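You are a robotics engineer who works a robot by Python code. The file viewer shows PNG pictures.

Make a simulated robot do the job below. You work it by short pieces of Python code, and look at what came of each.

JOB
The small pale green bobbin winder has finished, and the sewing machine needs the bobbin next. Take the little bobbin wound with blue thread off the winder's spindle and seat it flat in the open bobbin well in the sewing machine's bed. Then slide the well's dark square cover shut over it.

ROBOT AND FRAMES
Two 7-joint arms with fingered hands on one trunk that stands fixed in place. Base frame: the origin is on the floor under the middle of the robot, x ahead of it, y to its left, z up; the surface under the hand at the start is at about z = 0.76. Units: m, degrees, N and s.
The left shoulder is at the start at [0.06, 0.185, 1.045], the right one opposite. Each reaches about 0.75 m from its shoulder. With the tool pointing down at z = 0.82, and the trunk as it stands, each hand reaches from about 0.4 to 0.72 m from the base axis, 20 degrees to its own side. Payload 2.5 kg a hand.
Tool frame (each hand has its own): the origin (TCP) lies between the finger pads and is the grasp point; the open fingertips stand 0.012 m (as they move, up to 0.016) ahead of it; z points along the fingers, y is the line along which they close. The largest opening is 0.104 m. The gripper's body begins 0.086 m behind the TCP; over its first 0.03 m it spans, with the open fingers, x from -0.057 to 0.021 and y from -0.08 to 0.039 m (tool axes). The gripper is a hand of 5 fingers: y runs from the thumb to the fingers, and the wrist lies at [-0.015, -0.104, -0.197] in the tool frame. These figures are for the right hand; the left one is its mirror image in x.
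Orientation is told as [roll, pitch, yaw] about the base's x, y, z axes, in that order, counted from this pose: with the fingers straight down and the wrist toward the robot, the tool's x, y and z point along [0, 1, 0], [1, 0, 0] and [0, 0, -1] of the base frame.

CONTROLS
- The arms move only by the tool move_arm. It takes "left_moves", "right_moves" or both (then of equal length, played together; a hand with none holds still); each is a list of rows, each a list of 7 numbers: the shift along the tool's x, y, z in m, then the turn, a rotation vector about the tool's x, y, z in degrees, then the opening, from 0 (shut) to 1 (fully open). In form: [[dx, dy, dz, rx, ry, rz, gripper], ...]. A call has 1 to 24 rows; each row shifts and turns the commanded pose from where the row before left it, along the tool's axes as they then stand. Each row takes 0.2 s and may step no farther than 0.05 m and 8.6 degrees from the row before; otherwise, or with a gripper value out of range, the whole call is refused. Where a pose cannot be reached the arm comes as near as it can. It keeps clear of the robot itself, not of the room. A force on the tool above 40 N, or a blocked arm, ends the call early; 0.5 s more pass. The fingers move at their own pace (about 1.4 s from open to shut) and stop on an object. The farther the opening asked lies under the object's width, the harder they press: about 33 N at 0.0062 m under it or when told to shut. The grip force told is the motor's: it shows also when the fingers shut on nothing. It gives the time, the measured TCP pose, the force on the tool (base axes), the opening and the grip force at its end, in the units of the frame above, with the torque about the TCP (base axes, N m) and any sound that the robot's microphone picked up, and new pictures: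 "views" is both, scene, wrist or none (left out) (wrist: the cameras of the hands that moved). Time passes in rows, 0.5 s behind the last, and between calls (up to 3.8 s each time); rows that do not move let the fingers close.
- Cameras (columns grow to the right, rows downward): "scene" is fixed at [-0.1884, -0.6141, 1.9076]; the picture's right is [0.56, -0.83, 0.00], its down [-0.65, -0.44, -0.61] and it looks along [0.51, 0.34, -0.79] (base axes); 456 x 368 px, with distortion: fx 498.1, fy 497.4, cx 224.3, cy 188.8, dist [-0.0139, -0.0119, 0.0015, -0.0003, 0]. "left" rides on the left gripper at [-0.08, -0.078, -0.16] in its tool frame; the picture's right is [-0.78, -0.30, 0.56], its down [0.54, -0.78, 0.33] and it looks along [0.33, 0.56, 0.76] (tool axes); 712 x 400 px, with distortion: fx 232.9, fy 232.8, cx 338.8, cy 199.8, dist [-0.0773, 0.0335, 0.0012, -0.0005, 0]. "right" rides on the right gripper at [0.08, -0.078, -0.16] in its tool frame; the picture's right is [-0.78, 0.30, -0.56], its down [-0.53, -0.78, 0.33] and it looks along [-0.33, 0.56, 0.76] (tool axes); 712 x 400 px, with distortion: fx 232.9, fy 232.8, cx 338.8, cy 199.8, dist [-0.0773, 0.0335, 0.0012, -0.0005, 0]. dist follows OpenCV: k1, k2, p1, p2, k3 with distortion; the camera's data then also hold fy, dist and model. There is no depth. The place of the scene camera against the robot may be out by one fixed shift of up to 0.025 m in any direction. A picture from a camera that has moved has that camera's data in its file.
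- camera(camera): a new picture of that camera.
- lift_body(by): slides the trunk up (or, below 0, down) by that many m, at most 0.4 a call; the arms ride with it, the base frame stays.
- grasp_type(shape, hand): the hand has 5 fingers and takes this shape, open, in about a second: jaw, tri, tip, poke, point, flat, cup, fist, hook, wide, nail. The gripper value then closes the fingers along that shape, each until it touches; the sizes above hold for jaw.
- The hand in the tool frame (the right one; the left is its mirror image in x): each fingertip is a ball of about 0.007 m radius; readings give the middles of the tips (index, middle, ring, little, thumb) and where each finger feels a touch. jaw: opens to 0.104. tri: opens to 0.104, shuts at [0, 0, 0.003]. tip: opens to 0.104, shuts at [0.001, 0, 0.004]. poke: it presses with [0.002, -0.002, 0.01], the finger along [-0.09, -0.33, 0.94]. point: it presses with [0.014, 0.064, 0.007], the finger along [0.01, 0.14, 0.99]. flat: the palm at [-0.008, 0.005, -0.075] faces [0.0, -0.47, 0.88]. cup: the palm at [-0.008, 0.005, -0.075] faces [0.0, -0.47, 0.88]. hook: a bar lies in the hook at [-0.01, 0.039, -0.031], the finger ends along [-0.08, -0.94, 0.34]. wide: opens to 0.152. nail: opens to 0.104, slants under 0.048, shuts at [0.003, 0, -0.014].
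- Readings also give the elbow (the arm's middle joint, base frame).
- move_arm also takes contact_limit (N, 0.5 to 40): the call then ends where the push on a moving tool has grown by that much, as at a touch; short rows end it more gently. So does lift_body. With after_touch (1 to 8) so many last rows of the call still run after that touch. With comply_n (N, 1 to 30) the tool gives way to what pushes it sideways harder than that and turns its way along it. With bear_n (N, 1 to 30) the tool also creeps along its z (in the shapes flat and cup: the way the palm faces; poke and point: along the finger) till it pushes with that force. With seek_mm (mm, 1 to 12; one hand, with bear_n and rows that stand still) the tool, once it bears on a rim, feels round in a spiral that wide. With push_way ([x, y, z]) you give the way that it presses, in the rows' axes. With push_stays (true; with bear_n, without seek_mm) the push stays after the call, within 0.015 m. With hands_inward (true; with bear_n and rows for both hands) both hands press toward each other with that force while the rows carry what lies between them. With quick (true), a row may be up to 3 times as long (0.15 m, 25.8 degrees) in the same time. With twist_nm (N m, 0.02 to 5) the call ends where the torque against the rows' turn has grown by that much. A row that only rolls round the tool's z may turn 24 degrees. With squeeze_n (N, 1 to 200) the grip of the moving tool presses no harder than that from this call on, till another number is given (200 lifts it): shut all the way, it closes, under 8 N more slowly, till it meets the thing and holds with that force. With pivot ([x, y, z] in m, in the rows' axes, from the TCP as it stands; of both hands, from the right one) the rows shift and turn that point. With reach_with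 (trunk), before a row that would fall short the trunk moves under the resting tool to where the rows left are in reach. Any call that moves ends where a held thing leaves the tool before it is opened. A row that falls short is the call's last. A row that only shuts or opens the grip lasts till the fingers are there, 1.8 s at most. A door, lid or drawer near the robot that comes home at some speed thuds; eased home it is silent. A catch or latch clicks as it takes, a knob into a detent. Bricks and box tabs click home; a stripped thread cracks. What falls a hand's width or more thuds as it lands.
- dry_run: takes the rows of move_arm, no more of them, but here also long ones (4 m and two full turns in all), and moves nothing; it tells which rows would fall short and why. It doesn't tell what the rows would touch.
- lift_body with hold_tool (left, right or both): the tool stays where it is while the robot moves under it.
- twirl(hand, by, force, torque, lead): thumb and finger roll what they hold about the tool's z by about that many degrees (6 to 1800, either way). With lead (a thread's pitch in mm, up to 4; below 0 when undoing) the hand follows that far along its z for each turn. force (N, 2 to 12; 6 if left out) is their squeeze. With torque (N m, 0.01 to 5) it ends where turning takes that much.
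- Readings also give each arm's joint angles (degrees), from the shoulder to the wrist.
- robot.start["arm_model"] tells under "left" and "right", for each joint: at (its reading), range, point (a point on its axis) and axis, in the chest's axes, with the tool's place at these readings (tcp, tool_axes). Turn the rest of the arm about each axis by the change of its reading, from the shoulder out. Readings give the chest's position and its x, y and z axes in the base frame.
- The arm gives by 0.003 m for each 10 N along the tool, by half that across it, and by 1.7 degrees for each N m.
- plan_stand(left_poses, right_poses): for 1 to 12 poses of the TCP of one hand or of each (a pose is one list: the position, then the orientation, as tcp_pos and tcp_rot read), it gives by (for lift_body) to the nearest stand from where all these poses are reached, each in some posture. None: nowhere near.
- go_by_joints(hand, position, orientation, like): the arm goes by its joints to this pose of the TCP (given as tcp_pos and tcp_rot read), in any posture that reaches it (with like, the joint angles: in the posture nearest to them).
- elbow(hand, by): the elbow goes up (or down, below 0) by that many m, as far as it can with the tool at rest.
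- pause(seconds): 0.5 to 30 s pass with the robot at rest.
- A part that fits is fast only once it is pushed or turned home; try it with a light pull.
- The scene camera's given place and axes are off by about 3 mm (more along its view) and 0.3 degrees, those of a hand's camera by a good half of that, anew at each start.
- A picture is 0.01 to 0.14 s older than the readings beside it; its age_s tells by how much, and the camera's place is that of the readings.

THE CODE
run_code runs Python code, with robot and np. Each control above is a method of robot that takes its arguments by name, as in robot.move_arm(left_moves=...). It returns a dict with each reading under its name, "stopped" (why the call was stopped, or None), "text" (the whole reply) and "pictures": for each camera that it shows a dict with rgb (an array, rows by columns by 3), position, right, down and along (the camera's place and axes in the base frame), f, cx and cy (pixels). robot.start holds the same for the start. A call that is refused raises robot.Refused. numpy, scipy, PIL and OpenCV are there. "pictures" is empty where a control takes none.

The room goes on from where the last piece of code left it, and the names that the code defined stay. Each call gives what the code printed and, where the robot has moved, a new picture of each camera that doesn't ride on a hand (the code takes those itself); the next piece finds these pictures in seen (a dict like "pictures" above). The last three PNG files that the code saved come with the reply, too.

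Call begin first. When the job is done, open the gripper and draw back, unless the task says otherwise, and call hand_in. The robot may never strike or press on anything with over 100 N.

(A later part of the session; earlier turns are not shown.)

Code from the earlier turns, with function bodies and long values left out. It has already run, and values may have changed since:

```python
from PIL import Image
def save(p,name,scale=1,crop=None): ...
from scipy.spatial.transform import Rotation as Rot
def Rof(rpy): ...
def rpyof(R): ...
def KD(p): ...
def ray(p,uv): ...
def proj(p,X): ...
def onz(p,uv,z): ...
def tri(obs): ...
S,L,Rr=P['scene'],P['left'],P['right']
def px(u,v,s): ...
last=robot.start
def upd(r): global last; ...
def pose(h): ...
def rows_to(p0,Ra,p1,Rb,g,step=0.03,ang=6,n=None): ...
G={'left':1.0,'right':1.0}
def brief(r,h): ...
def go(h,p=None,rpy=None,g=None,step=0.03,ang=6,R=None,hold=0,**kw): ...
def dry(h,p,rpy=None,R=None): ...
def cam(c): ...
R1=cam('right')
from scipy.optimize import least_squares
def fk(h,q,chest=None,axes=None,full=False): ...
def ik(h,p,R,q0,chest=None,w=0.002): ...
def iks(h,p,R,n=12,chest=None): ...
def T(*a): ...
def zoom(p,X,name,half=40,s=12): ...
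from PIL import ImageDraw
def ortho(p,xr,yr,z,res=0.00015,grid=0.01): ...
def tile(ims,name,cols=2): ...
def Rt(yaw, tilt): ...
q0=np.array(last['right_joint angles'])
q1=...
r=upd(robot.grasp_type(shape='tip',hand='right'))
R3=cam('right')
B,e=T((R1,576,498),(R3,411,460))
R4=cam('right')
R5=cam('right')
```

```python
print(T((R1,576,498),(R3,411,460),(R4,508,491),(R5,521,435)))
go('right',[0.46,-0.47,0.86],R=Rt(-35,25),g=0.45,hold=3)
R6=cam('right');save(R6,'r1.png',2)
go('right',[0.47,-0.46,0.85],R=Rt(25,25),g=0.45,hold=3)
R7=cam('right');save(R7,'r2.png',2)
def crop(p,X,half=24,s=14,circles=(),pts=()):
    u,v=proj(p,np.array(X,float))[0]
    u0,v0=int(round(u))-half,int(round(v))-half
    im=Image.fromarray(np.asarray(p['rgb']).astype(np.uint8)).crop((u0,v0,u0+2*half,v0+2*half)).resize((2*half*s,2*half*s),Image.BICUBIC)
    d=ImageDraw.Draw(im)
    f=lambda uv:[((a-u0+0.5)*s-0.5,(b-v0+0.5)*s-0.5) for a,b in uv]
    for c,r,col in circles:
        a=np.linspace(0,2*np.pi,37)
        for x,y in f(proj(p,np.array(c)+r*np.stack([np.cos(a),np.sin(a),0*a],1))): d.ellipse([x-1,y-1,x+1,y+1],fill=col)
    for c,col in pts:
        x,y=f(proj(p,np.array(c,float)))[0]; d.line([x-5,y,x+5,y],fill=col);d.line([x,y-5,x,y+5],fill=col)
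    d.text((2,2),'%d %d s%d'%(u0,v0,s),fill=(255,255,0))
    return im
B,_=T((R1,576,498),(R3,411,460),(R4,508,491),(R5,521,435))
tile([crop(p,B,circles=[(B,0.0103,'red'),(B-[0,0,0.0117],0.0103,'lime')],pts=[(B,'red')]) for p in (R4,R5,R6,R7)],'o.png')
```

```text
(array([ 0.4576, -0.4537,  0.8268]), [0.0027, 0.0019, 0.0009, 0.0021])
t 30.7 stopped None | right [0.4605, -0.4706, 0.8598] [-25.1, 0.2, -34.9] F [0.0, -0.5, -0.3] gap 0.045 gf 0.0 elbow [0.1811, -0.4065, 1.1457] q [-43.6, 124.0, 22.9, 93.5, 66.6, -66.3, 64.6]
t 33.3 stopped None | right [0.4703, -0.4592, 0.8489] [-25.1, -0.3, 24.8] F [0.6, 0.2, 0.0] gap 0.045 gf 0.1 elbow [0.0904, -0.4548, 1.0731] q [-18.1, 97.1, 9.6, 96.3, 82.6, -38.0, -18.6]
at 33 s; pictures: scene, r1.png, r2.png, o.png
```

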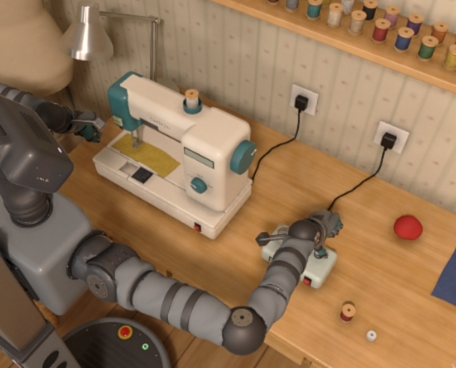

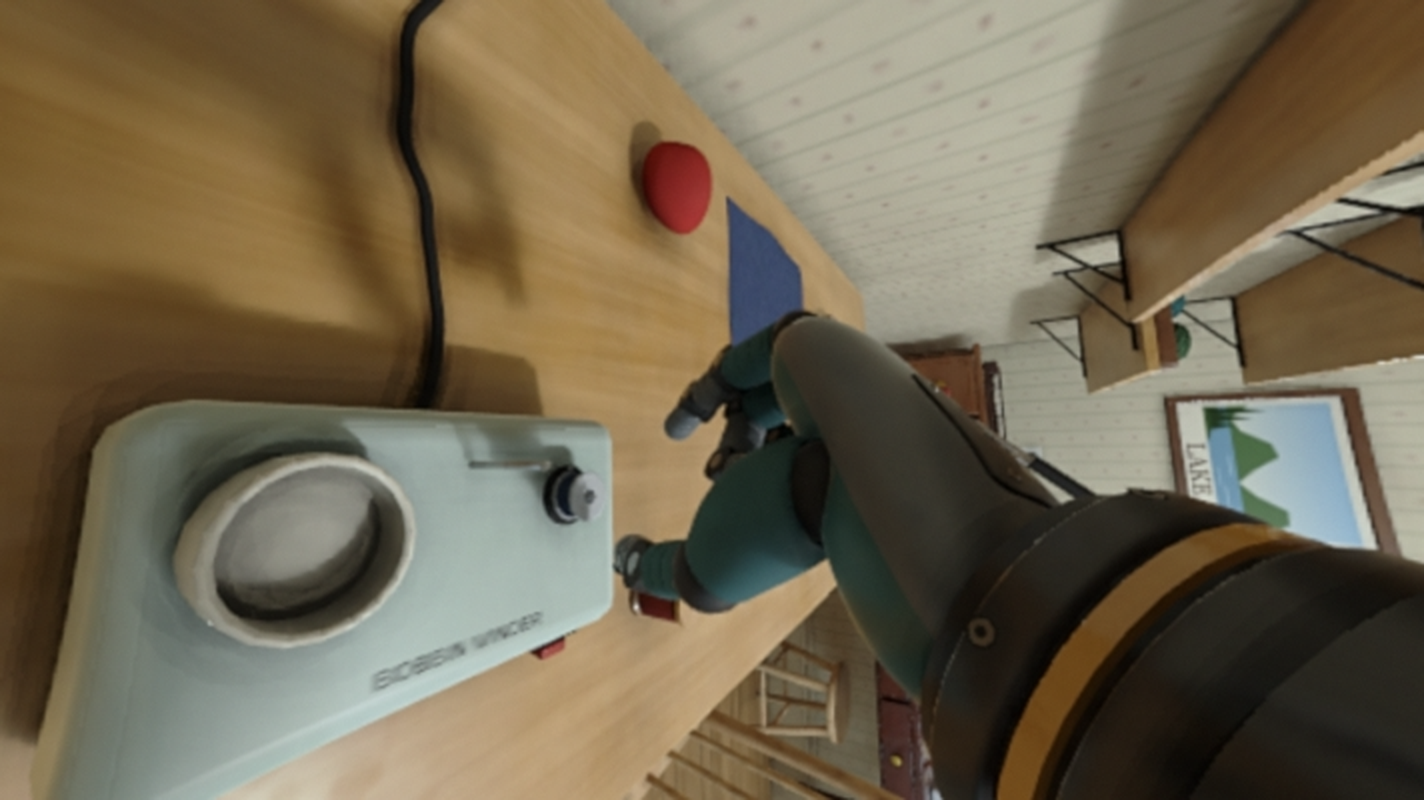

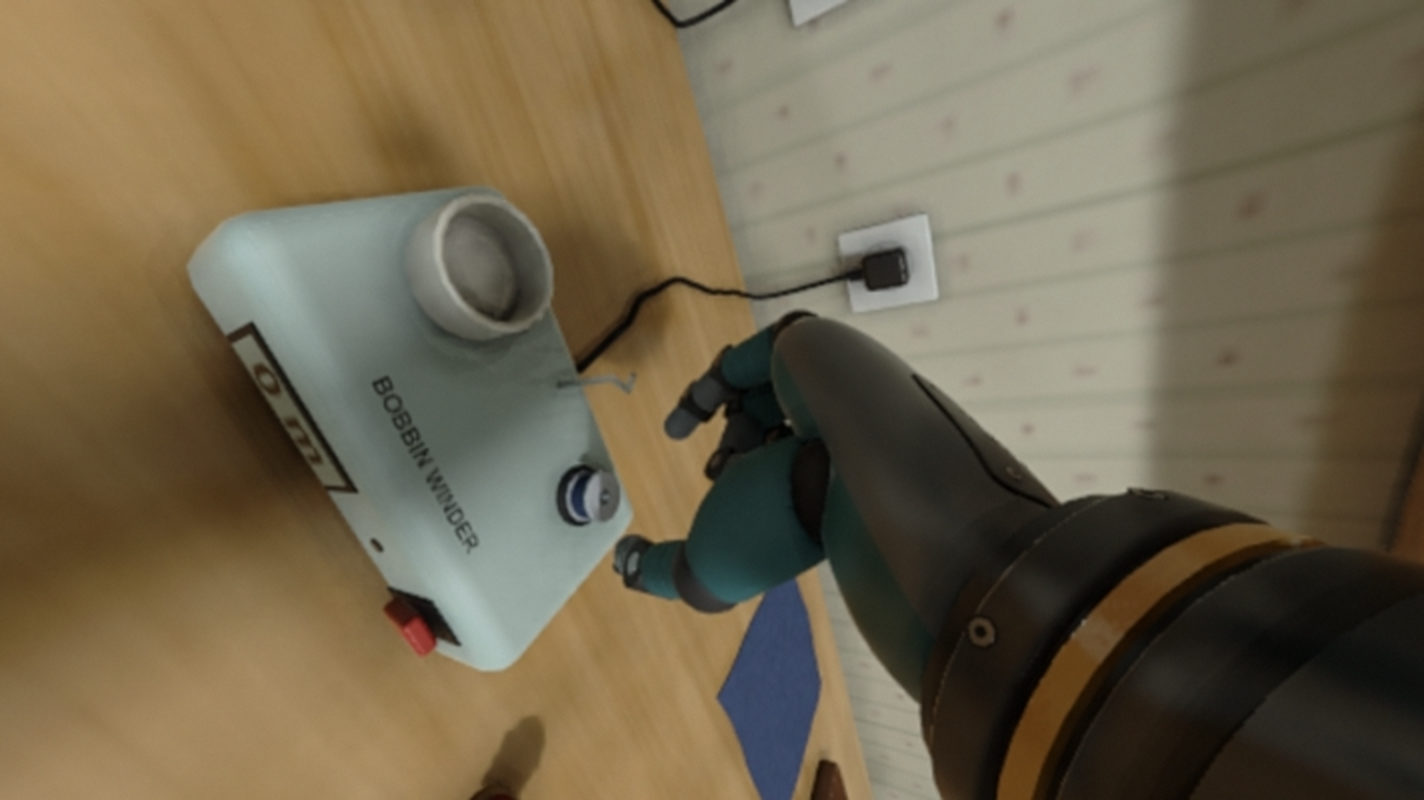

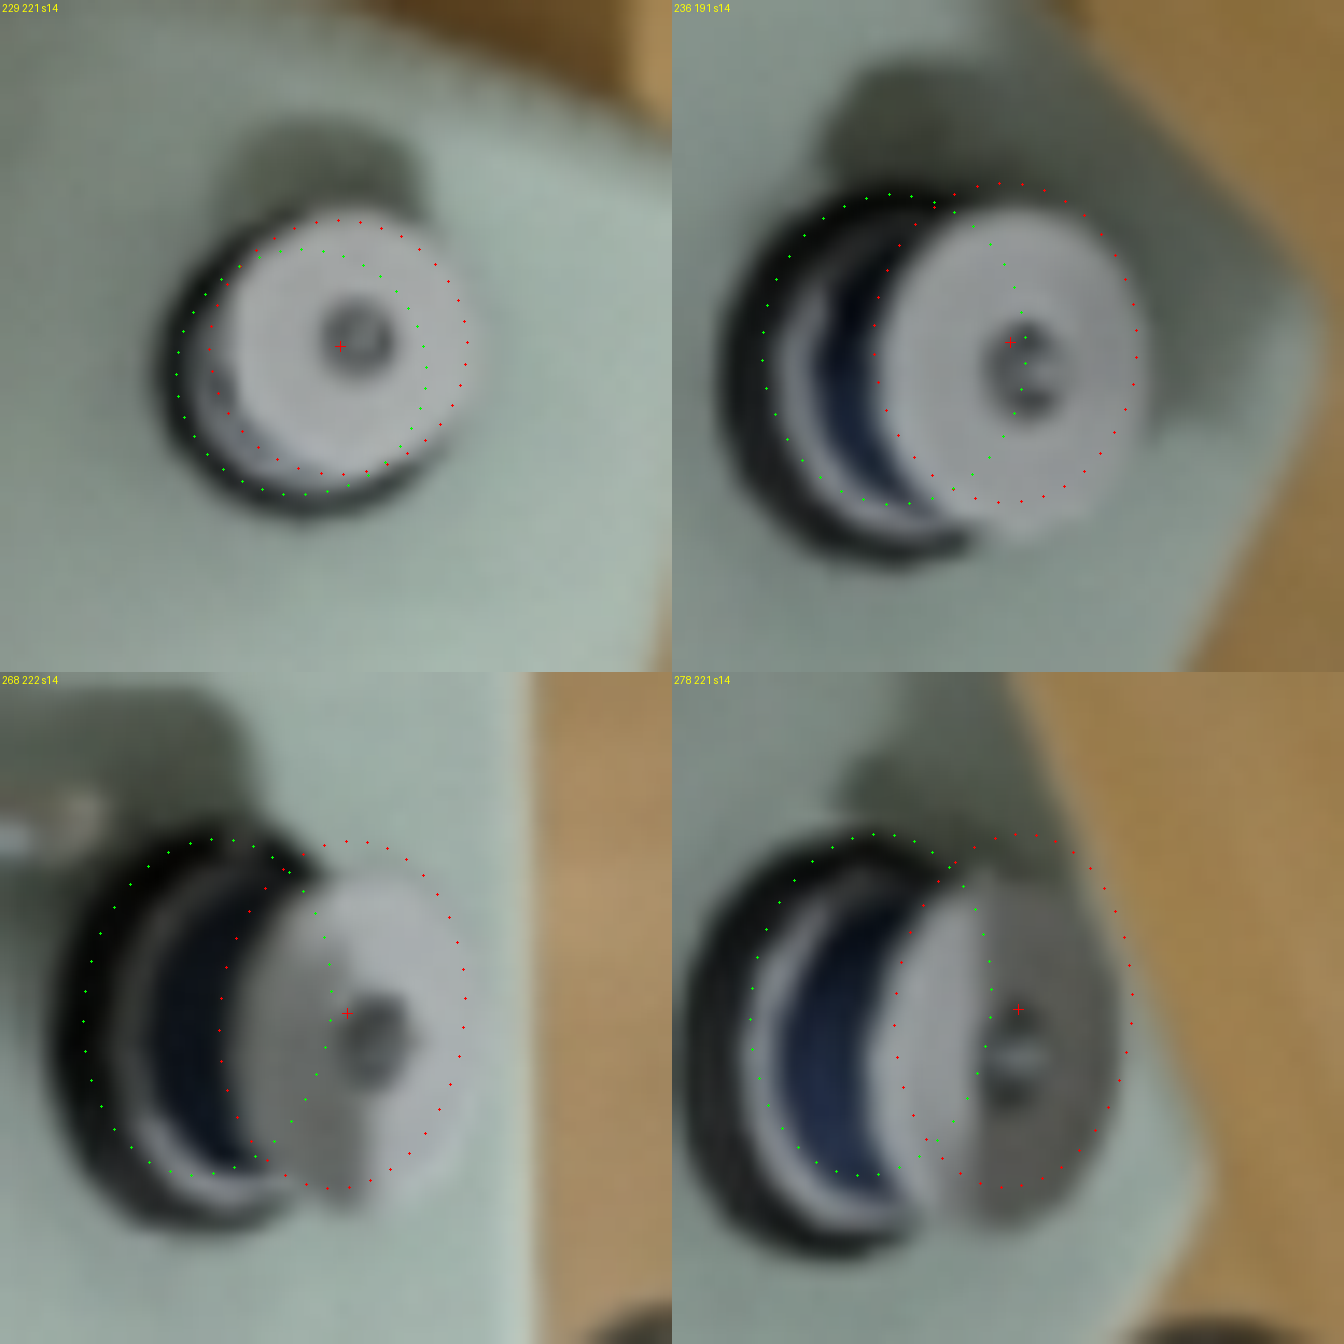

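```python
def cp(u0,v0,a,b,s=14): return (u0+(a+0.5)/s-0.5,v0+(b+0.5)/s-0.5)
obs=[(R4,cp(229,221,356,341)),(R5,cp(236,191,346,370)),(R6,cp(268,222,360,370)),(R7,cp(278,221,326,383))]
print(tri(obs),tri(obs[1:]),tri(obs[2:]))
B=tri(obs[1:])[0]
tile([crop(p,B,circles=[(B,0.0103,'red'),(B-[0,0,0.0105],0.0103,'lime'),(B-[0,0,0.014],0.012,'cyan')],pts=[(B,'red')]) for p in (R4,R5,R6,R7)],'o.png')
print('guide',T((R5,500,338),(R6,540,465),(R7,627,385)),T((R5,445,346),(R6,470,464),(R7,558,385)))
def tips(h='right'):
    p,R=pose(h); return p+np.array(last[h+'_fingertips'])@R.T
def sph(p,c,r):
    d=c-p['position'];d/=np.linalg.norm(d);a=np.cross(d,[0,0,1]);a/=np.linalg.norm(a);b=np.cross(d,a)
    return [c+r*(np.cos(t)*a+np.sin(t)*b) for t in np.linspace(0,6.28,12)]
tp=tips();print(last['right_fingertips'],tp)
crop(R7,pose('right')[0],half=60,s=9,pts=[(tp[0],'red'),(tp[4],'red'),(pose('right')[0],'yellow')]+[(x,'lime') for x in sph(R7,tp[0],0.007)+sph(R7,tp[4],0.007)]).save('o2.png')
```

```text
(array([ 0.4567, -0.4553,  0.8263]), [0.0019, 0.0002, 0.0009, 0.0012]) (array([ 0.456 , -0.4555,  0.8261]), [0.0007, 0.0003, 0.0005]) (array([ 0.4557, -0.4557,  0.8258]), [0.0001, 0.0001])
guide (array([ 0.4713, -0.4135,  0.8465]), [0.0008, 0.0003, 0.0007]) (array([ 0.4713, -0.4102,  0.8106]), [0.0006, 0.0003, 0.0006])
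[[0.0006, 0.031, 0.0044], [-0.0087, -0.0032, -0.0476], [-0.0252, -0.0072, -0.0547], [-0.0358, -0.008, -0.061], [-0.0006, -0.0312, 0.0027]] [[ 0.499  -0.4474  0.8448]
 [ 0.462  -0.4495  0.8957]
 [ 0.4633 -0.462   0.9091]
 [ 0.4654 -0.4687  0.9193]
 [ 0.4427 -0.4738  0.8465]]
at 33 s; pictures: o.png, o2.png
```

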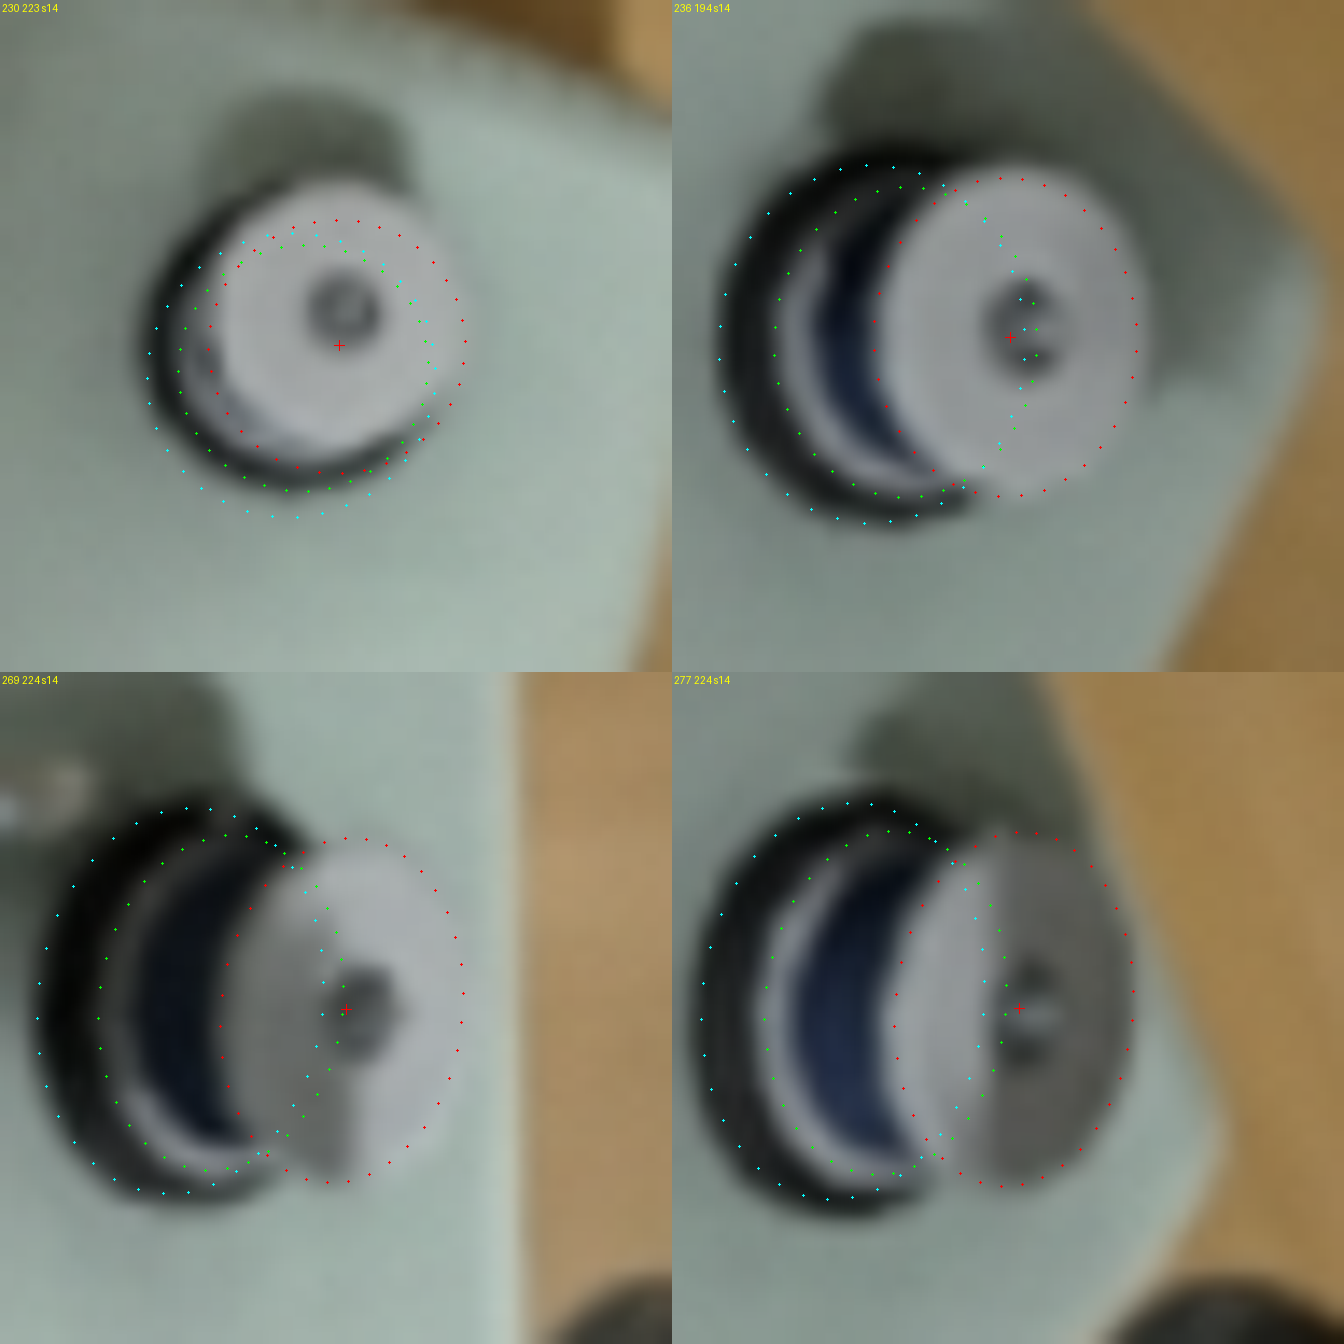

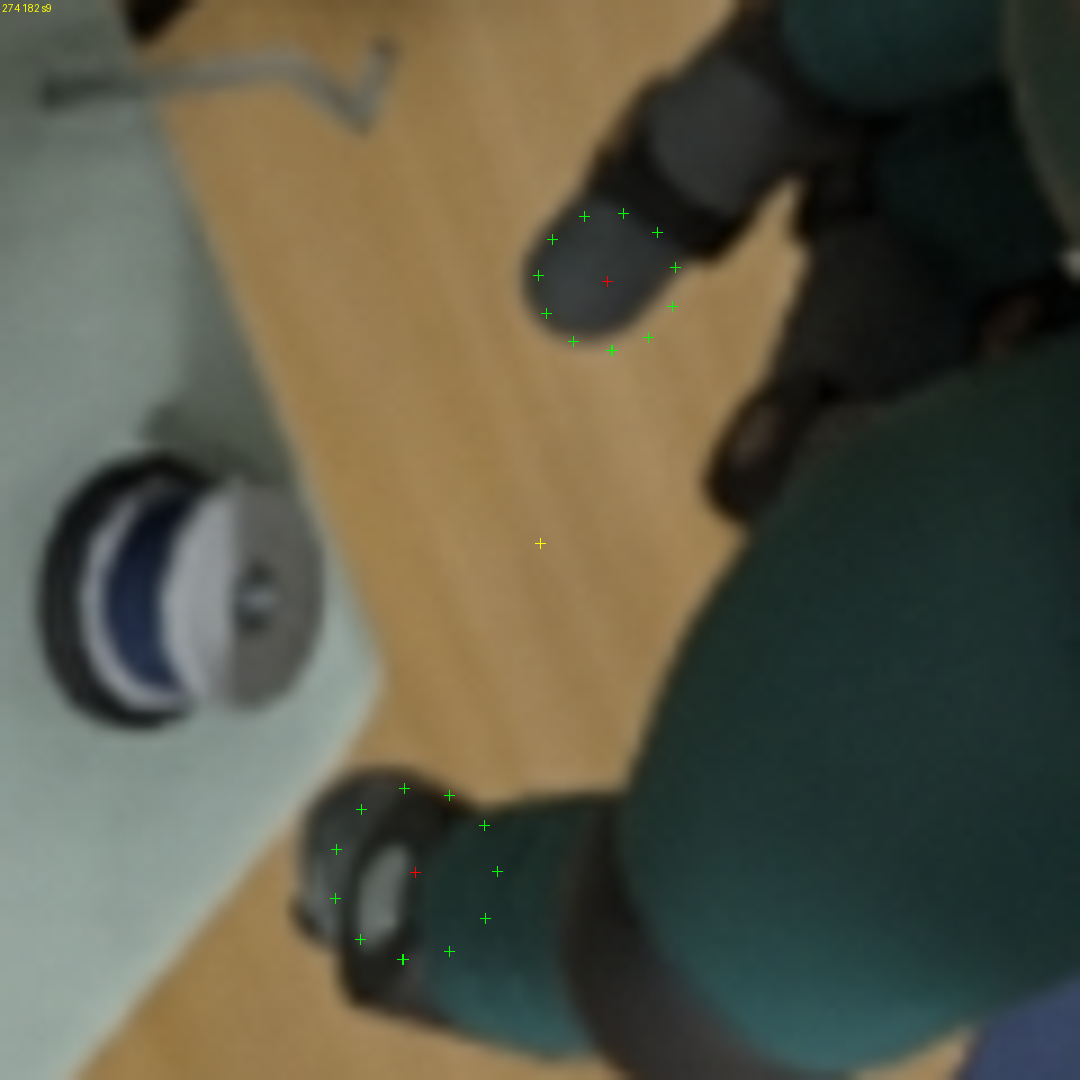

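```python
man={
'bob':[(R1,px(576,498,2)),(R3,px(411,460,2))]+obs,
'guide':[(R5,px(445,346,2)),(R6,px(470,464,2)),(R7,px(558,385,2))],
'spool':[(Rr,px(788,708,2)),(R3,px(562,543,2)),(R4,px(641,682,2)),(R5,px(569,689,2))],
'wb':[(Rr,px(807,729,2)),(R1,px(677,677,2)),(R3,px(613,542,2)),(R4,px(697,704,2)),(R5,px(595,716,2))],
'ball':[(R3,px(540,271,2)),(R4,px(713,331,2)),(R5,px(705,335,2)),(R6,px(677,187,2))],
'sockBR':[(R1,px(737,251,2)),(R3,px(451,87,2)),(R4,px(697,122,2)),(R5,px(772,131,2)),(R7,px(852,312,2))],
'sockTR':[(R1,px(779,212,2)),(R3,px(467,11,2)),(R4,px(755,48,2)),(R5,px(860,95,2)),(R7,px(938,299,2))],
'sockBL':[(R1,px(690,211,2)),(R3,px(355,54,2)),(R4,px(627,66,2)),(R5,px(738,40,2)),(R7,px(837,234,2))],
}
def corr(p,x):
    M=np.array([p['right'],p['down'],p['along']]).T
    M2=M@Rot.from_rotvec(x[3:6]).as_matrix()
    q=dict(p);q['position']=p['position']+M@x[:3];q['right'],q['down'],q['along']=M2.T
    return q
keys=list(man)
X0=np.concatenate([tri(man[k])[0] for k in keys])
def res(v):
    out=[v[:3]/0.0018,v[3:6]/np.radians(0.2)]
    for i,k in enumerate(keys):
        for p,uv in man[k]: out.append((proj(corr(p,v),v[6+3*i:9+3*i])[0]-uv)/0.7)
    return np.concatenate(out)
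s=least_squares(res,np.r_[np.zeros(6),X0],x_scale=0.001,loss='soft_l1')
cov=np.linalg.inv(s.jac.T@s.jac)
print(s.x[:3],np.degrees(s.x[3:6]),np.sqrt(np.diag(cov))[:9],np.sqrt(np.mean(s.fun**2)))
for i,k in enumerate(keys): print(k,X0[3*i:3*i+3],s.x[6+3*i:9+3*i])
print(proj(R7,tp[0]),proj(corr(R7,s.x),tp[0]),cp(274,182,585,280,9))
```

```text
[ 0.0026 -0.0002 -0.0012] [-0.3105  0.2115 -0.1787] [0.0017 0.0009 0.0014 0.0027 0.0025 0.0028 0.001  0.0009 0.002 ] 0.7993551318550726
bob [ 0.457  -0.4539  0.8271] [ 0.4557 -0.4567  0.8298]
guide [ 0.4713 -0.4102  0.8106] [ 0.4703 -0.4112  0.8148]
spool [ 0.3727 -0.5803  0.7973] [ 0.3705 -0.5829  0.8021]
wb [ 0.3625 -0.6473  0.7685] [ 0.3602 -0.6503  0.7739]
ball [ 0.6877 -0.6065  0.7777] [ 0.6849 -0.6092  0.7805]
sockBR [ 0.8538 -0.5019  0.8538] [ 0.845  -0.5035  0.8592]
sockTR [ 0.852  -0.5012  0.9382] [ 0.845  -0.5029  0.942 ]
sockBL [ 0.8535 -0.4184  0.8539] [ 0.8449 -0.4213  0.8589]
[[341.09   212.7966]] [[337.327  211.6344]] (338.55555555555554, 212.66666666666666)
at 33 s; pictures: none, as the robot has not moved
```

```python
def res2(v): return np.r_[res(v),(proj(corr(R7,v),tp[0])[0]-cp(274,182,585,280,9))/0.7]
s=least_squares(res2,s.x,x_scale=0.001,loss='soft_l1');XR=s.x[:6].copy();print(XR,s.x[6:12])
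B=s.x[6:9].copy()
PG=np.array([0.0003,0,0.0036])
def tcp_for(pt,R): return np.array(pt)-R@PG
def gp(h='right'):
    p,R=pose(h);return p+R@PG
go('right',pose('right')[0]+[0,0,0.03],g=0.45)
RG=Rt(-5,25)
go('right',tcp_for([B[0],B[1],0.875],RG),R=RG,g=0.34,hold=2)
go('right',tcp_for([B[0],B[1],0.85],RG),R=RG,hold=3,contact_limit=3)
print(gp(),last['right_fingertips'],tips())
R8=corr(cam('right'),XR);tp=tips()
crop(R8,gp(),half=55,s=9,circles=[(B,0.0103,'red')],pts=[(tp[0],'red'),(tp[4],'red'),(gp(),'yellow')]+[(x,'lime') for x in sph(R8,tp[0],0.007)+sph(R8,tp[4],0.007)]).save('o2.png')
```

```text
[ 0.0016 -0.0007 -0.0009 -0.0057  0.0041 -0.004 ] [ 0.456  -0.4563  0.8288  0.4707 -0.4109  0.8136]
t 34.1 stopped None | right [0.471, -0.4589, 0.8806] [-25.0, -0.4, 25.0] F [-0.7, -0.9, 0.4] gap 0.045 gf 0.0 elbow [0.0871, -0.4517, 1.0779] q [-13.1, 97.3, 10.6, 96.0, 85.2, -43.8, -20.8]
t 35.8 stopped None | right [0.4541, -0.4553, 0.8786] [-25.1, 0.2, -5.0] F [-0.1, -0.1, -0.3] gap 0.0327 gf 0.0 elbow [0.1166, -0.4413, 1.1251] q [-22.4, 109.2, 12.9, 105.3, 61.6, -54.8, 35.0]
t 37.6 stopped None | right [0.4565, -0.4572, 0.8529] [-25.1, 0.2, -4.9] F [0.3, -0.2, -0.1] gap 0.0327 gf 0.0 elbow [0.1217, -0.4406, 1.1223] q [-28.1, 109.5, 13.4, 104.7, 57.7, -51.4, 39.2]
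[ 0.4564 -0.4584  0.8495] [[0.0, 0.0239, 0.0034], [-0.0089, -0.0038, -0.0467], [-0.0252, -0.0072, -0.0547], [-0.0352, -0.0085, -0.0624], [0.0, -0.0256, 0.0032]] [[ 0.4802 -0.4607  0.8497]
 [ 0.4539 -0.4452  0.899 ]
 [ 0.4496 -0.4562  0.9131]
 [ 0.4478 -0.4619  0.9244]
 [ 0.4309 -0.4564  0.8501]]
at 38 s; pictures: scene, o2.png
```

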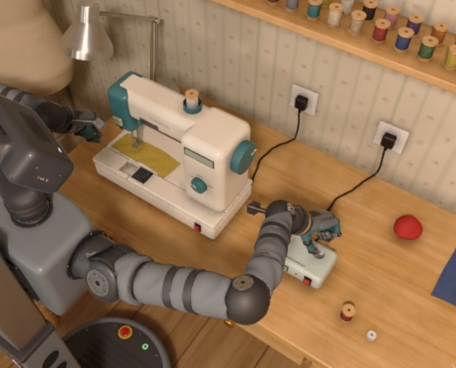

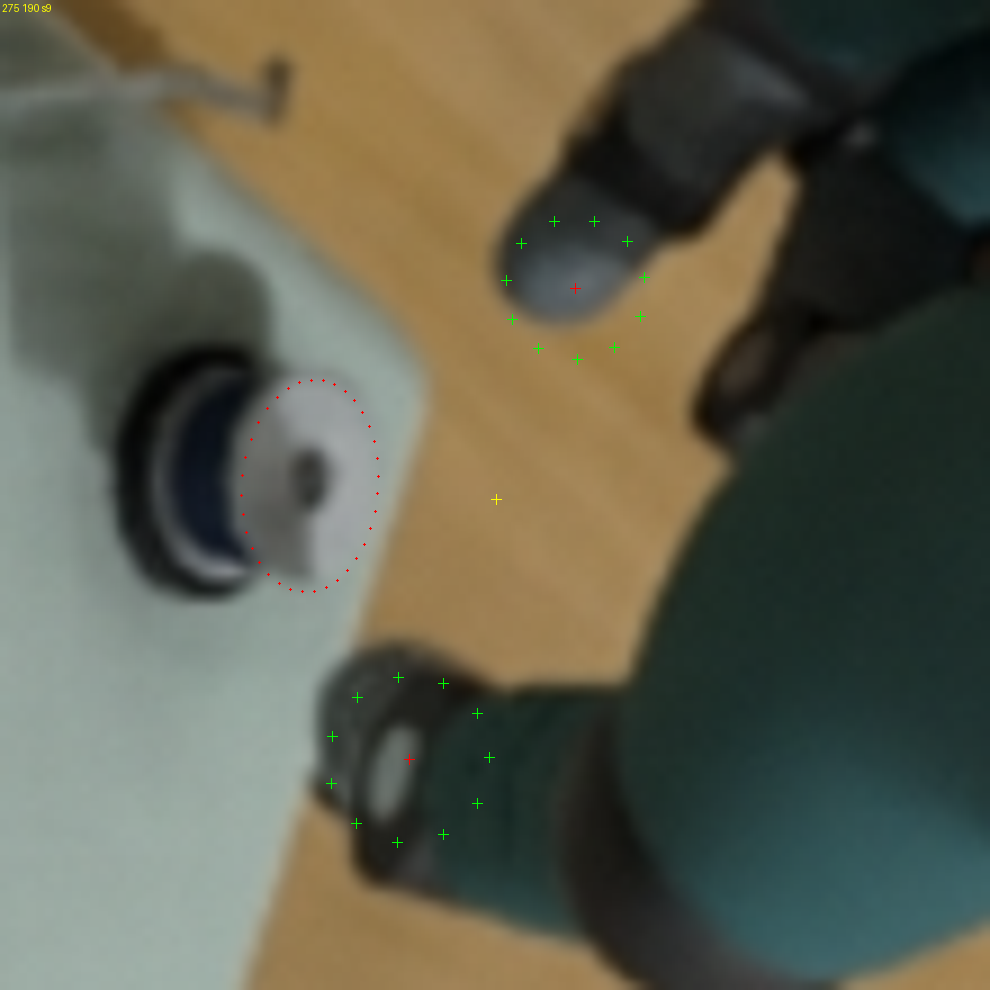

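```python
r=robot.camera(camera='right');print(r.keys())
r=upd(robot.pause(seconds=1));brief(r,'right')
p=cam('right');pp,RR=pose('right')
print(RR.T@(p['position']-pp),RR.T@p['right'],RR.T@p['down'],RR.T@p['along'])
print(p['position'],R8['position'],corr(p,XR)['position'])
R8=corr(p,XR);tp=tips();print(last['right_fingertips'],gp())
crop(R8,gp(),half=55,s=9,circles=[(B,0.0103,'red')],pts=[(tp[0],'red'),(tp[4],'red'),(gp(),'yellow')]+[(x,'lime') for x in sph(R8,tp[0],0.007)+sph(R8,tp[4],0.007)]).save('o2.png')
```

```text
dict_keys(['stopped', 'text', 'taken', 'pictures'])
t 38.6 stopped None | right [0.4565, -0.4572, 0.8529] [-25.1, 0.2, -5.0] F [0.0, 0.1, -0.3] gap 0.0327 gf 0.0 elbow [0.1217, -0.4406, 1.1223] q [-28.1, 109.5, 13.4, 104.7, 57.8, -51.4, 39.2]
[ 0.0821 -0.077  -0.1601] [-0.7766  0.2939 -0.5573] [-0.5337 -0.7769  0.3341] [-0.3349  0.557   0.7601]
[ 0.3926 -0.3088  0.9633] [ 0.3931 -0.3085  0.9652] [ 0.3931 -0.3086  0.9652]
[[0.0, 0.0239, 0.0034], [-0.0089, -0.0038, -0.0467], [-0.0252, -0.0072, -0.0547], [-0.0352, -0.0085, -0.0624], [0.0, -0.0256, 0.0032]] [ 0.4564 -0.4584  0.8495]
at 39 s; pictures: scene, o2.png
```

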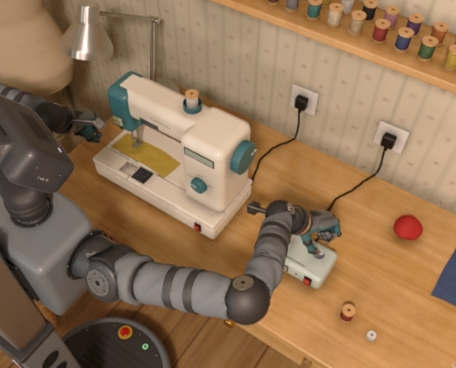

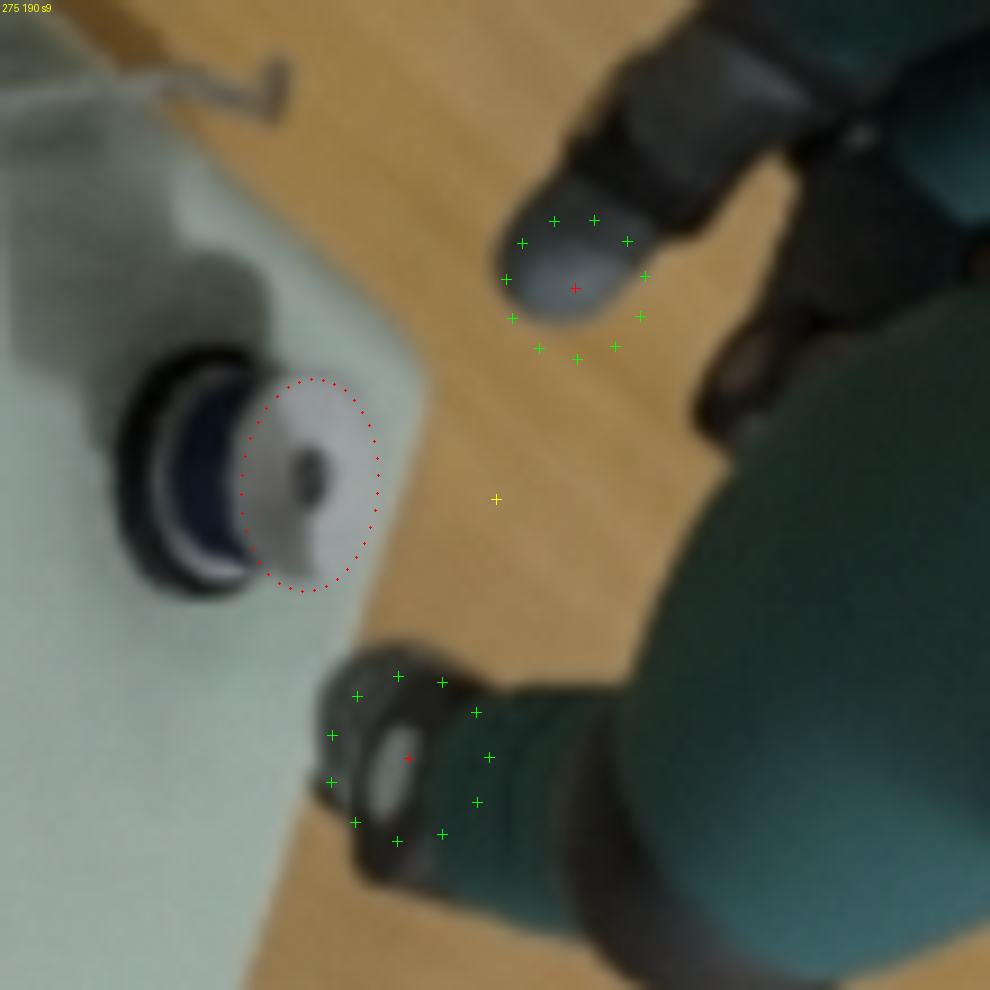

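```python
Mc=np.array([[-0.7763,0.2955,-0.5568],[-0.534,-0.7773,0.332],[-0.3345,0.5555,0.7613]]).T
U,_,Vt=np.linalg.svd(Mc);Mc=U@Vt
pc=np.array([0.08,-0.078,-0.16])
def toolfrom(p,h='right'):
    M=np.array([p['right'],p['down'],p['along']]).T
    R=M@Mc.T; return p['position']-R@pc,R
R8raw=p
for q in (R5,R6,R7,R8raw):
    a,b=toolfrom(q);print(a,rpyof(b))
toolcam=dict(p);toolcam['position']=pc;toolcam['right'],toolcam['down'],toolcam['along']=Mc.T
man['bob'].append((R8raw,cp(275,190,306,479,9)))
ft=[((0.0004,0.0311,0.0037),cp(274,182,585,280,9)),((0.0004,0.0247,0.0037),cp(275,190,558,262,9))]
for a,b in ft: print(proj(toolcam,np.array(a)),b)
def res2(v): return np.concatenate([res(v)]+[(proj(corr(toolcam,v),np.array(a))[0]-b)/0.7 for a,b in ft])
s=least_squares(res2,s.x,x_scale=0.001,loss='soft_l1');XR=s.x[:6].copy();print(XR,s.x[6:12],s.fun[-4:])
B=s.x[6:9].copy()
a,b=toolfrom(R8raw);print('grasp pt',a+b@PG)
```

```text
[ 0.4515 -0.4884  0.8905] [-24.9611  -0.0097   0.0506]
[ 0.4601 -0.4705  0.8579] [-24.9788   0.1621 -34.831 ]
[ 0.4706 -0.46    0.8488] [-24.9815  -0.2858  25.0438]
[ 0.458  -0.4553  0.8522] [-25.0919   0.0667  -4.9727]
[[341.9782 213.0932]] (338.55555555555554, 212.66666666666666)
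[[339.9174 218.8768]] (336.55555555555554, 218.66666666666666)
[ 0.0022 -0.0007 -0.0014 -0.0053  0.0038 -0.0034] [ 0.4564 -0.4565  0.8288  0.4707 -0.4109  0.8143] [ 0.0425 -0.2042 -0.1107 -0.5672]
grasp pt [ 0.4579 -0.4566  0.8488]
at 39 s; pictures: none, as the robot has not moved
```

```python
def look():
    global CAMR,TP,TR
    p=cam('right');TP,TR=toolfrom(p);CAMR=corr(p,XR);return TP+TR@PG
def rel(d,g=None,step=0.01,hold=2,h='right',**kw):
    if g is not None: G[h]=g
    p,R=pose(h)
    rows=rows_to(p,R,p+np.array(d,float),R,G[h],step)+[[0,0,0,0,0,0,G[h]]]*hold
    r=upd(robot.move_arm(**{h+'_moves':rows},**kw));brief(r,h);return r
def show(name,circles=(),half=45,s=10):
    tp=TP+np.array(last['right_fingertips'])@TR.T
    crop(CAMR,TP+TR@PG,half=half,s=s,circles=circles,pts=[(tp[0],'red'),(tp[4],'red'),(TP+TR@PG,'yellow')]).save(name)
g0=look()
rel(np.r_[B[:2],0.832]-g0,contact_limit=2,step=0.005)
g0=look();print(g0);show('o1.png',[(B,0.0103,'red')])
r=rel(np.r_[B[:2],0.817]-g0,contact_limit=1.5,step=0.001,hold=0);print(r['text'])
g0=look();print(g0);show('o2.png',[(B,0.0103,'red')])
```

```text
t 40.0 stopped None | right [0.455, -0.4544, 0.8355] [-25.1, 0.2, -4.9] F [1.0, 0.4, -1.3] gap 0.0327 gf 0.0 elbow [0.1252, -0.4395, 1.1156] q [-31.5, 109.3, 13.7, 104.9, 54.4, -49.8, 42.6]
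[ 0.4564 -0.4578  0.8304]
t 42.7 stopped stopped in row 11 (right hand): the force on the tool changed by as much as was asked; the commanded pose now lies on the row's line, as far along as the tool got | right [0.4558, -0.4547, 0.8274] [-25.1, 0.2, -5.0] F [0.7, 0.2, 1.0] gap 0.0338 gf 0.1 elbow [0.127, -0.4405, 1.1136] q [-33.4, 109.4, 14.0, 104.9, 52.8, -49.1, 44.4]
    right_touch [[0.0032, 0.0275, 0.0129], None, None, None, None]
t: 42.7
left_tcp_pos: [0.3569, 0.1905, 0.9152]
left_tcp_rot: [-0.1, 0.0, 25.0]
left_force: [0.9, 0.7, 0.9]
left_wrist_torque: [-0.01, -0.01, -0.04]
left_finger_gap: 0.0
left_grip_force: 0.2
left_shape: fist
left_fingertips: [[-0.0058, -0.0049, -0.0566], [0.0108, -0.0074, -0.0562], [0.0243, -0.009, -0.0619], [0.0372, -0.0088, -0.067], [-0.0195, 0.0182, -0.019]]
left_joint angles: [119.6, 60.0, -101.2, 142.4, 74.5, -97.2, 104.0]
left_elbow: [0.1948, 0.4083, 1.1189]
right_tcp_pos: [0.4558, -0.4547, 0.8274]
right_tcp_rot: [-25.1, 0.2, -5.0]
right_force: [0.7, 0.2, 1.0]
right_wrist_torque: [-0.01, 0.03, -0.02]
right_finger_gap: 0.0338
right_grip_force: 0.1
right_shape: tip
right_fingertips: [[0.0002, 0.025, 0.0041], [-0.0089, -0.0038, -0.0467], [-0.0252, -0.0072, -0.0547], [-0.0352, -0.0085, -0.0624], [0.0, -0.0256, 0.0032]]
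right_touch: [[0.0032, 0.0275, 0.0129], -, -, -, -]
right_joint angles: [-33.4, 109.4, 14.0, 104.9, 52.8, -49.1, 44.4]
right_elbow: [0.127, -0.4405, 1.1136]
right joints allow a turn about the tool's z of: [100.0, -90.0]
trunk travel left (down, up): [-0.601, 0.249]
chest position: [0.0015, -0.0002, 1.045]
chest axes: [[1.0, 0.0, -0.0028], [0.0, 1.0, 0.0008], [0.0028, -0.0008, 1.0]]
stopped in row 11 (right hand): the force on the tool changed by as much as was asked; the commanded pose now lies on the row's line, as far along as the tool got
[ 0.4564 -0.4563  0.8238]
at 43 s; pictures: scene, o1.png, o2.png
```

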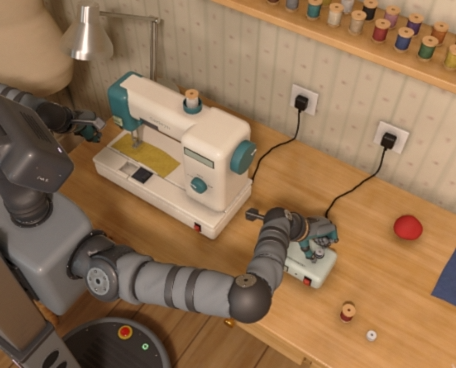

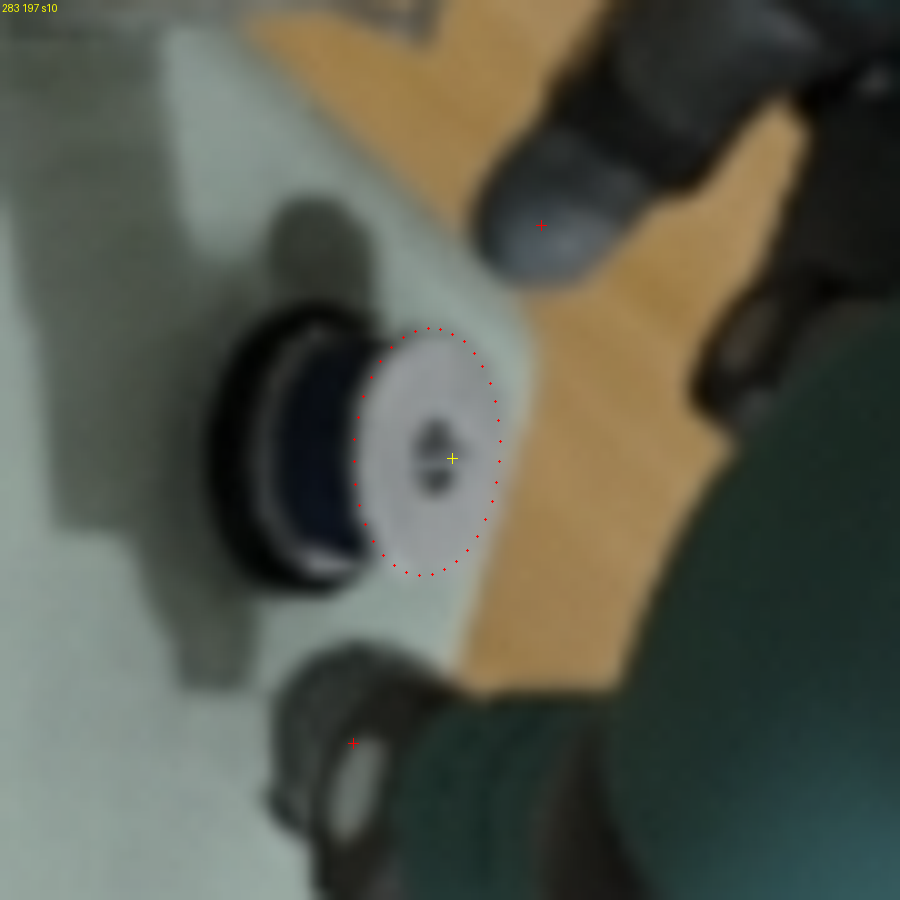

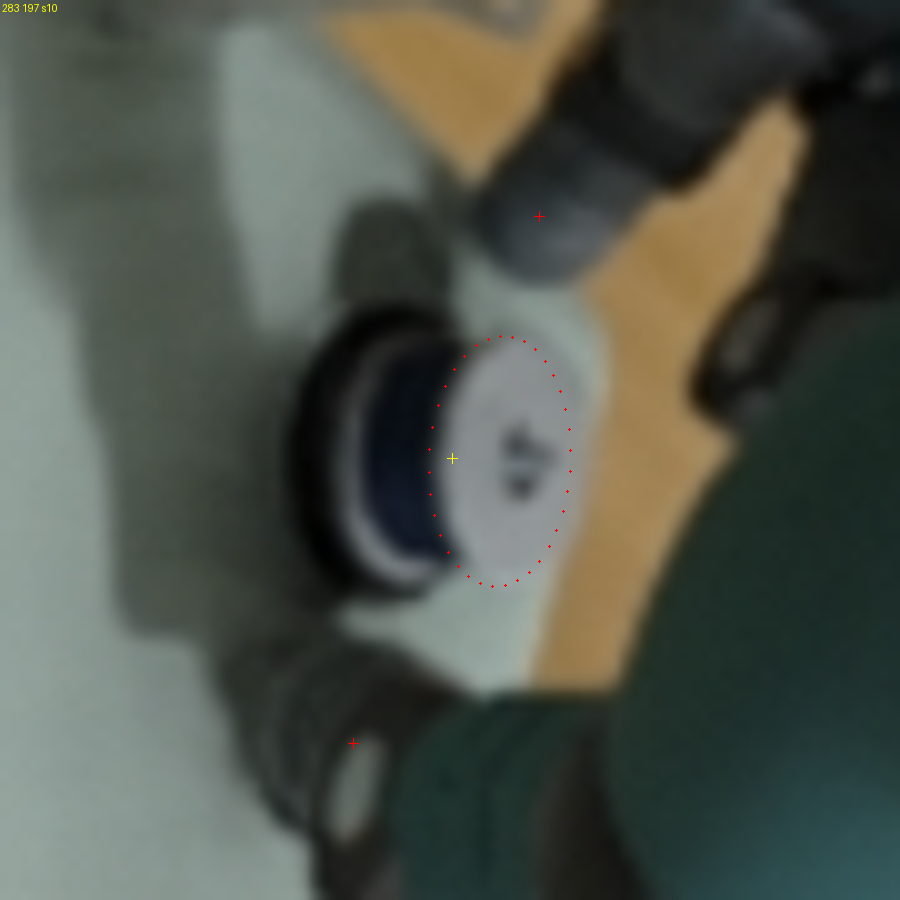

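```python
rel([0,0,0.002]);g0=look();print(g0);show('o1.png',[(B,0.0103,'red')])
r=rel([0,0,0],g=0.0,squeeze_n=7,hold=3);print(r['right_fingertips'],r['right_wrist_torque'])
g0=look();print(g0);show('o2.png',[(B,0.0103,'red')])
```

```text
t 43.4 stopped None | right [0.4553, -0.4533, 0.8296] [-25.1, 0.2, -4.9] F [0.3, 0.3, -0.5] gap 0.0338 gf 0.1 elbow [0.127, -0.4405, 1.1136] q [-33.0, 109.4, 14.0, 105.1, 53.1, -49.3, 44.2]
[ 0.4565 -0.4548  0.8247]
t 45.5 stopped None | right [0.4552, -0.4537, 0.8296] [-25.1, 0.2, -5.0] F [0.4, 0.0, 0.0] gap 0.0155 gf 7.0 elbow [0.1266, -0.4383, 1.1141] q [-33.0, 109.4, 13.9, 105.1, 53.1, -49.4, 44.2]
    right_touch [[0.001, 0.0098, 0.0034], None, None, None, [-0.0012, -0.0111, 0.0034]]
[[0.0005, 0.0137, 0.0043], [-0.0077, -0.0025, -0.0588], [-0.0254, -0.0055, -0.0651], [-0.0363, -0.0054, -0.071], [0.0, -0.016, 0.003]] [0.0, -0.01, -0.01]
[ 0.4564 -0.4551  0.8246]
at 46 s; pictures: scene, o1.png, o2.png
```

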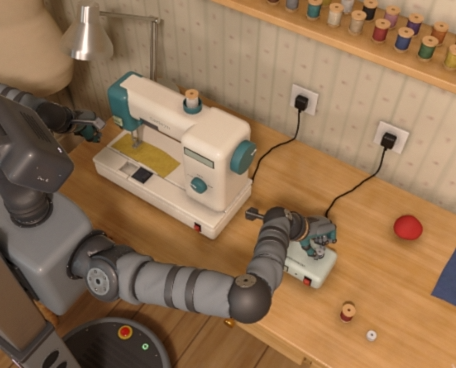

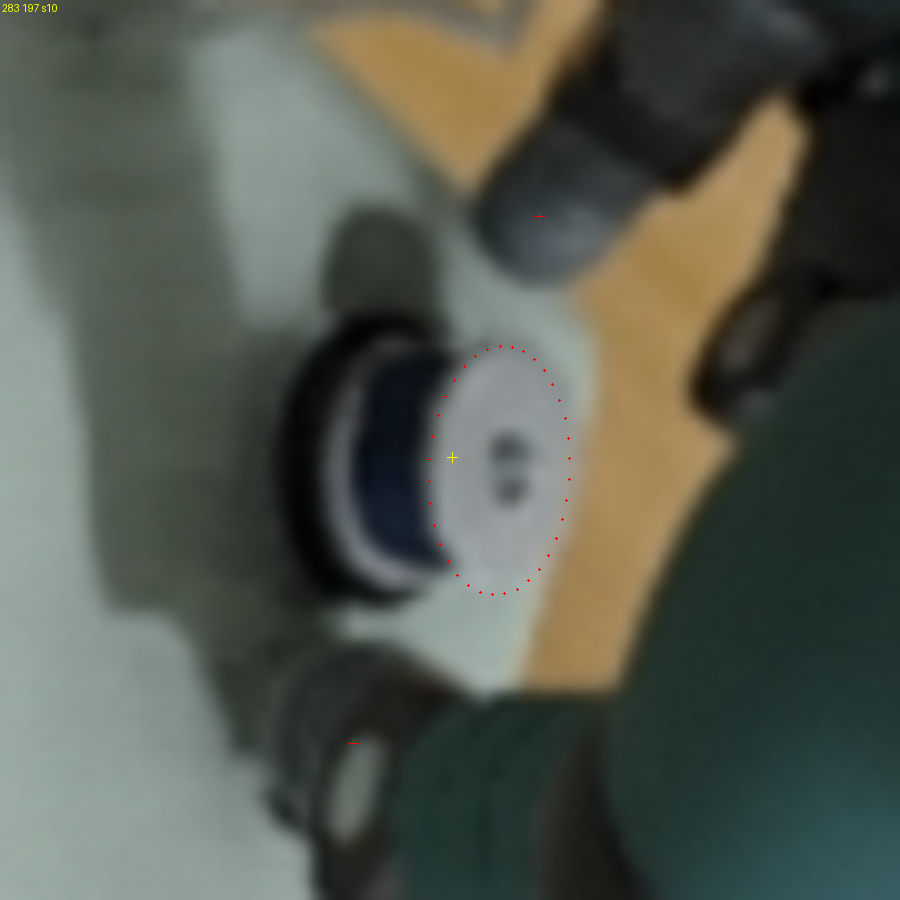

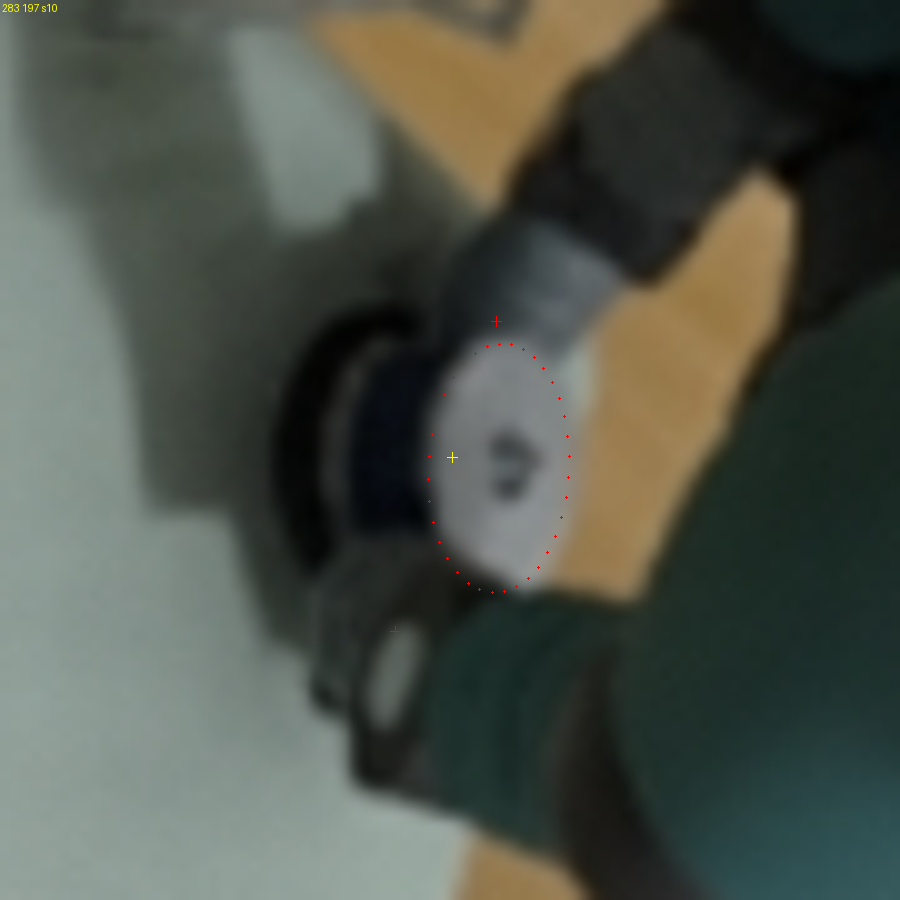

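```python
Bt=TR.T@(B-TP);Nt=TR.T@np.array([0,0,1.]);print(Bt,Nt)
r=rel([0,0,0.006],step=0.001,contact_limit=5)
g0=look();print(g0);show('o1.png',[(TP+TR@Bt,0.0103,'red')])
if not r['stopped']:
    r=rel([0,0,0.02],step=0.002,contact_limit=5)
    g0=look();print(g0);show('o2.png',[(TP+TR@Bt,0.0103,'red')],half=60,s=8)
```

```text
[-0.0028  0.0001  0.0004] [-0.4224 -0.002  -0.9065]
t 47.5 stopped None | right [0.4557, -0.454, 0.8362] [-25.1, 0.2, -4.9] F [0.6, -0.5, -0.7] gap 0.0155 gf 7.1 elbow [0.1251, -0.4398, 1.1161] q [-31.4, 109.3, 13.6, 105.1, 54.3, -50.0, 42.7]
    right_touch [[0.0012, 0.01, 0.0039], None, None, None, [0.0003, -0.0115, 0.0036]]
[ 0.4567 -0.4574  0.8316]
t 50.3 stopped None | right [0.4543, -0.4534, 0.8557] [-25.1, 0.2, -5.0] F [0.6, 0.3, 0.6] gap 0.0156 gf 7.1 elbow [0.1157, -0.4395, 1.1196] q [-26.9, 109.1, 13.0, 105.3, 57.7, -52.1, 39.0]
    right_touch [[0.0008, 0.0099, 0.004], None, None, None, [0.0004, -0.0102, 0.0034]]
[ 0.4566 -0.4563  0.8503]
at 50 s; pictures: scene, o1.png, o2.png
```

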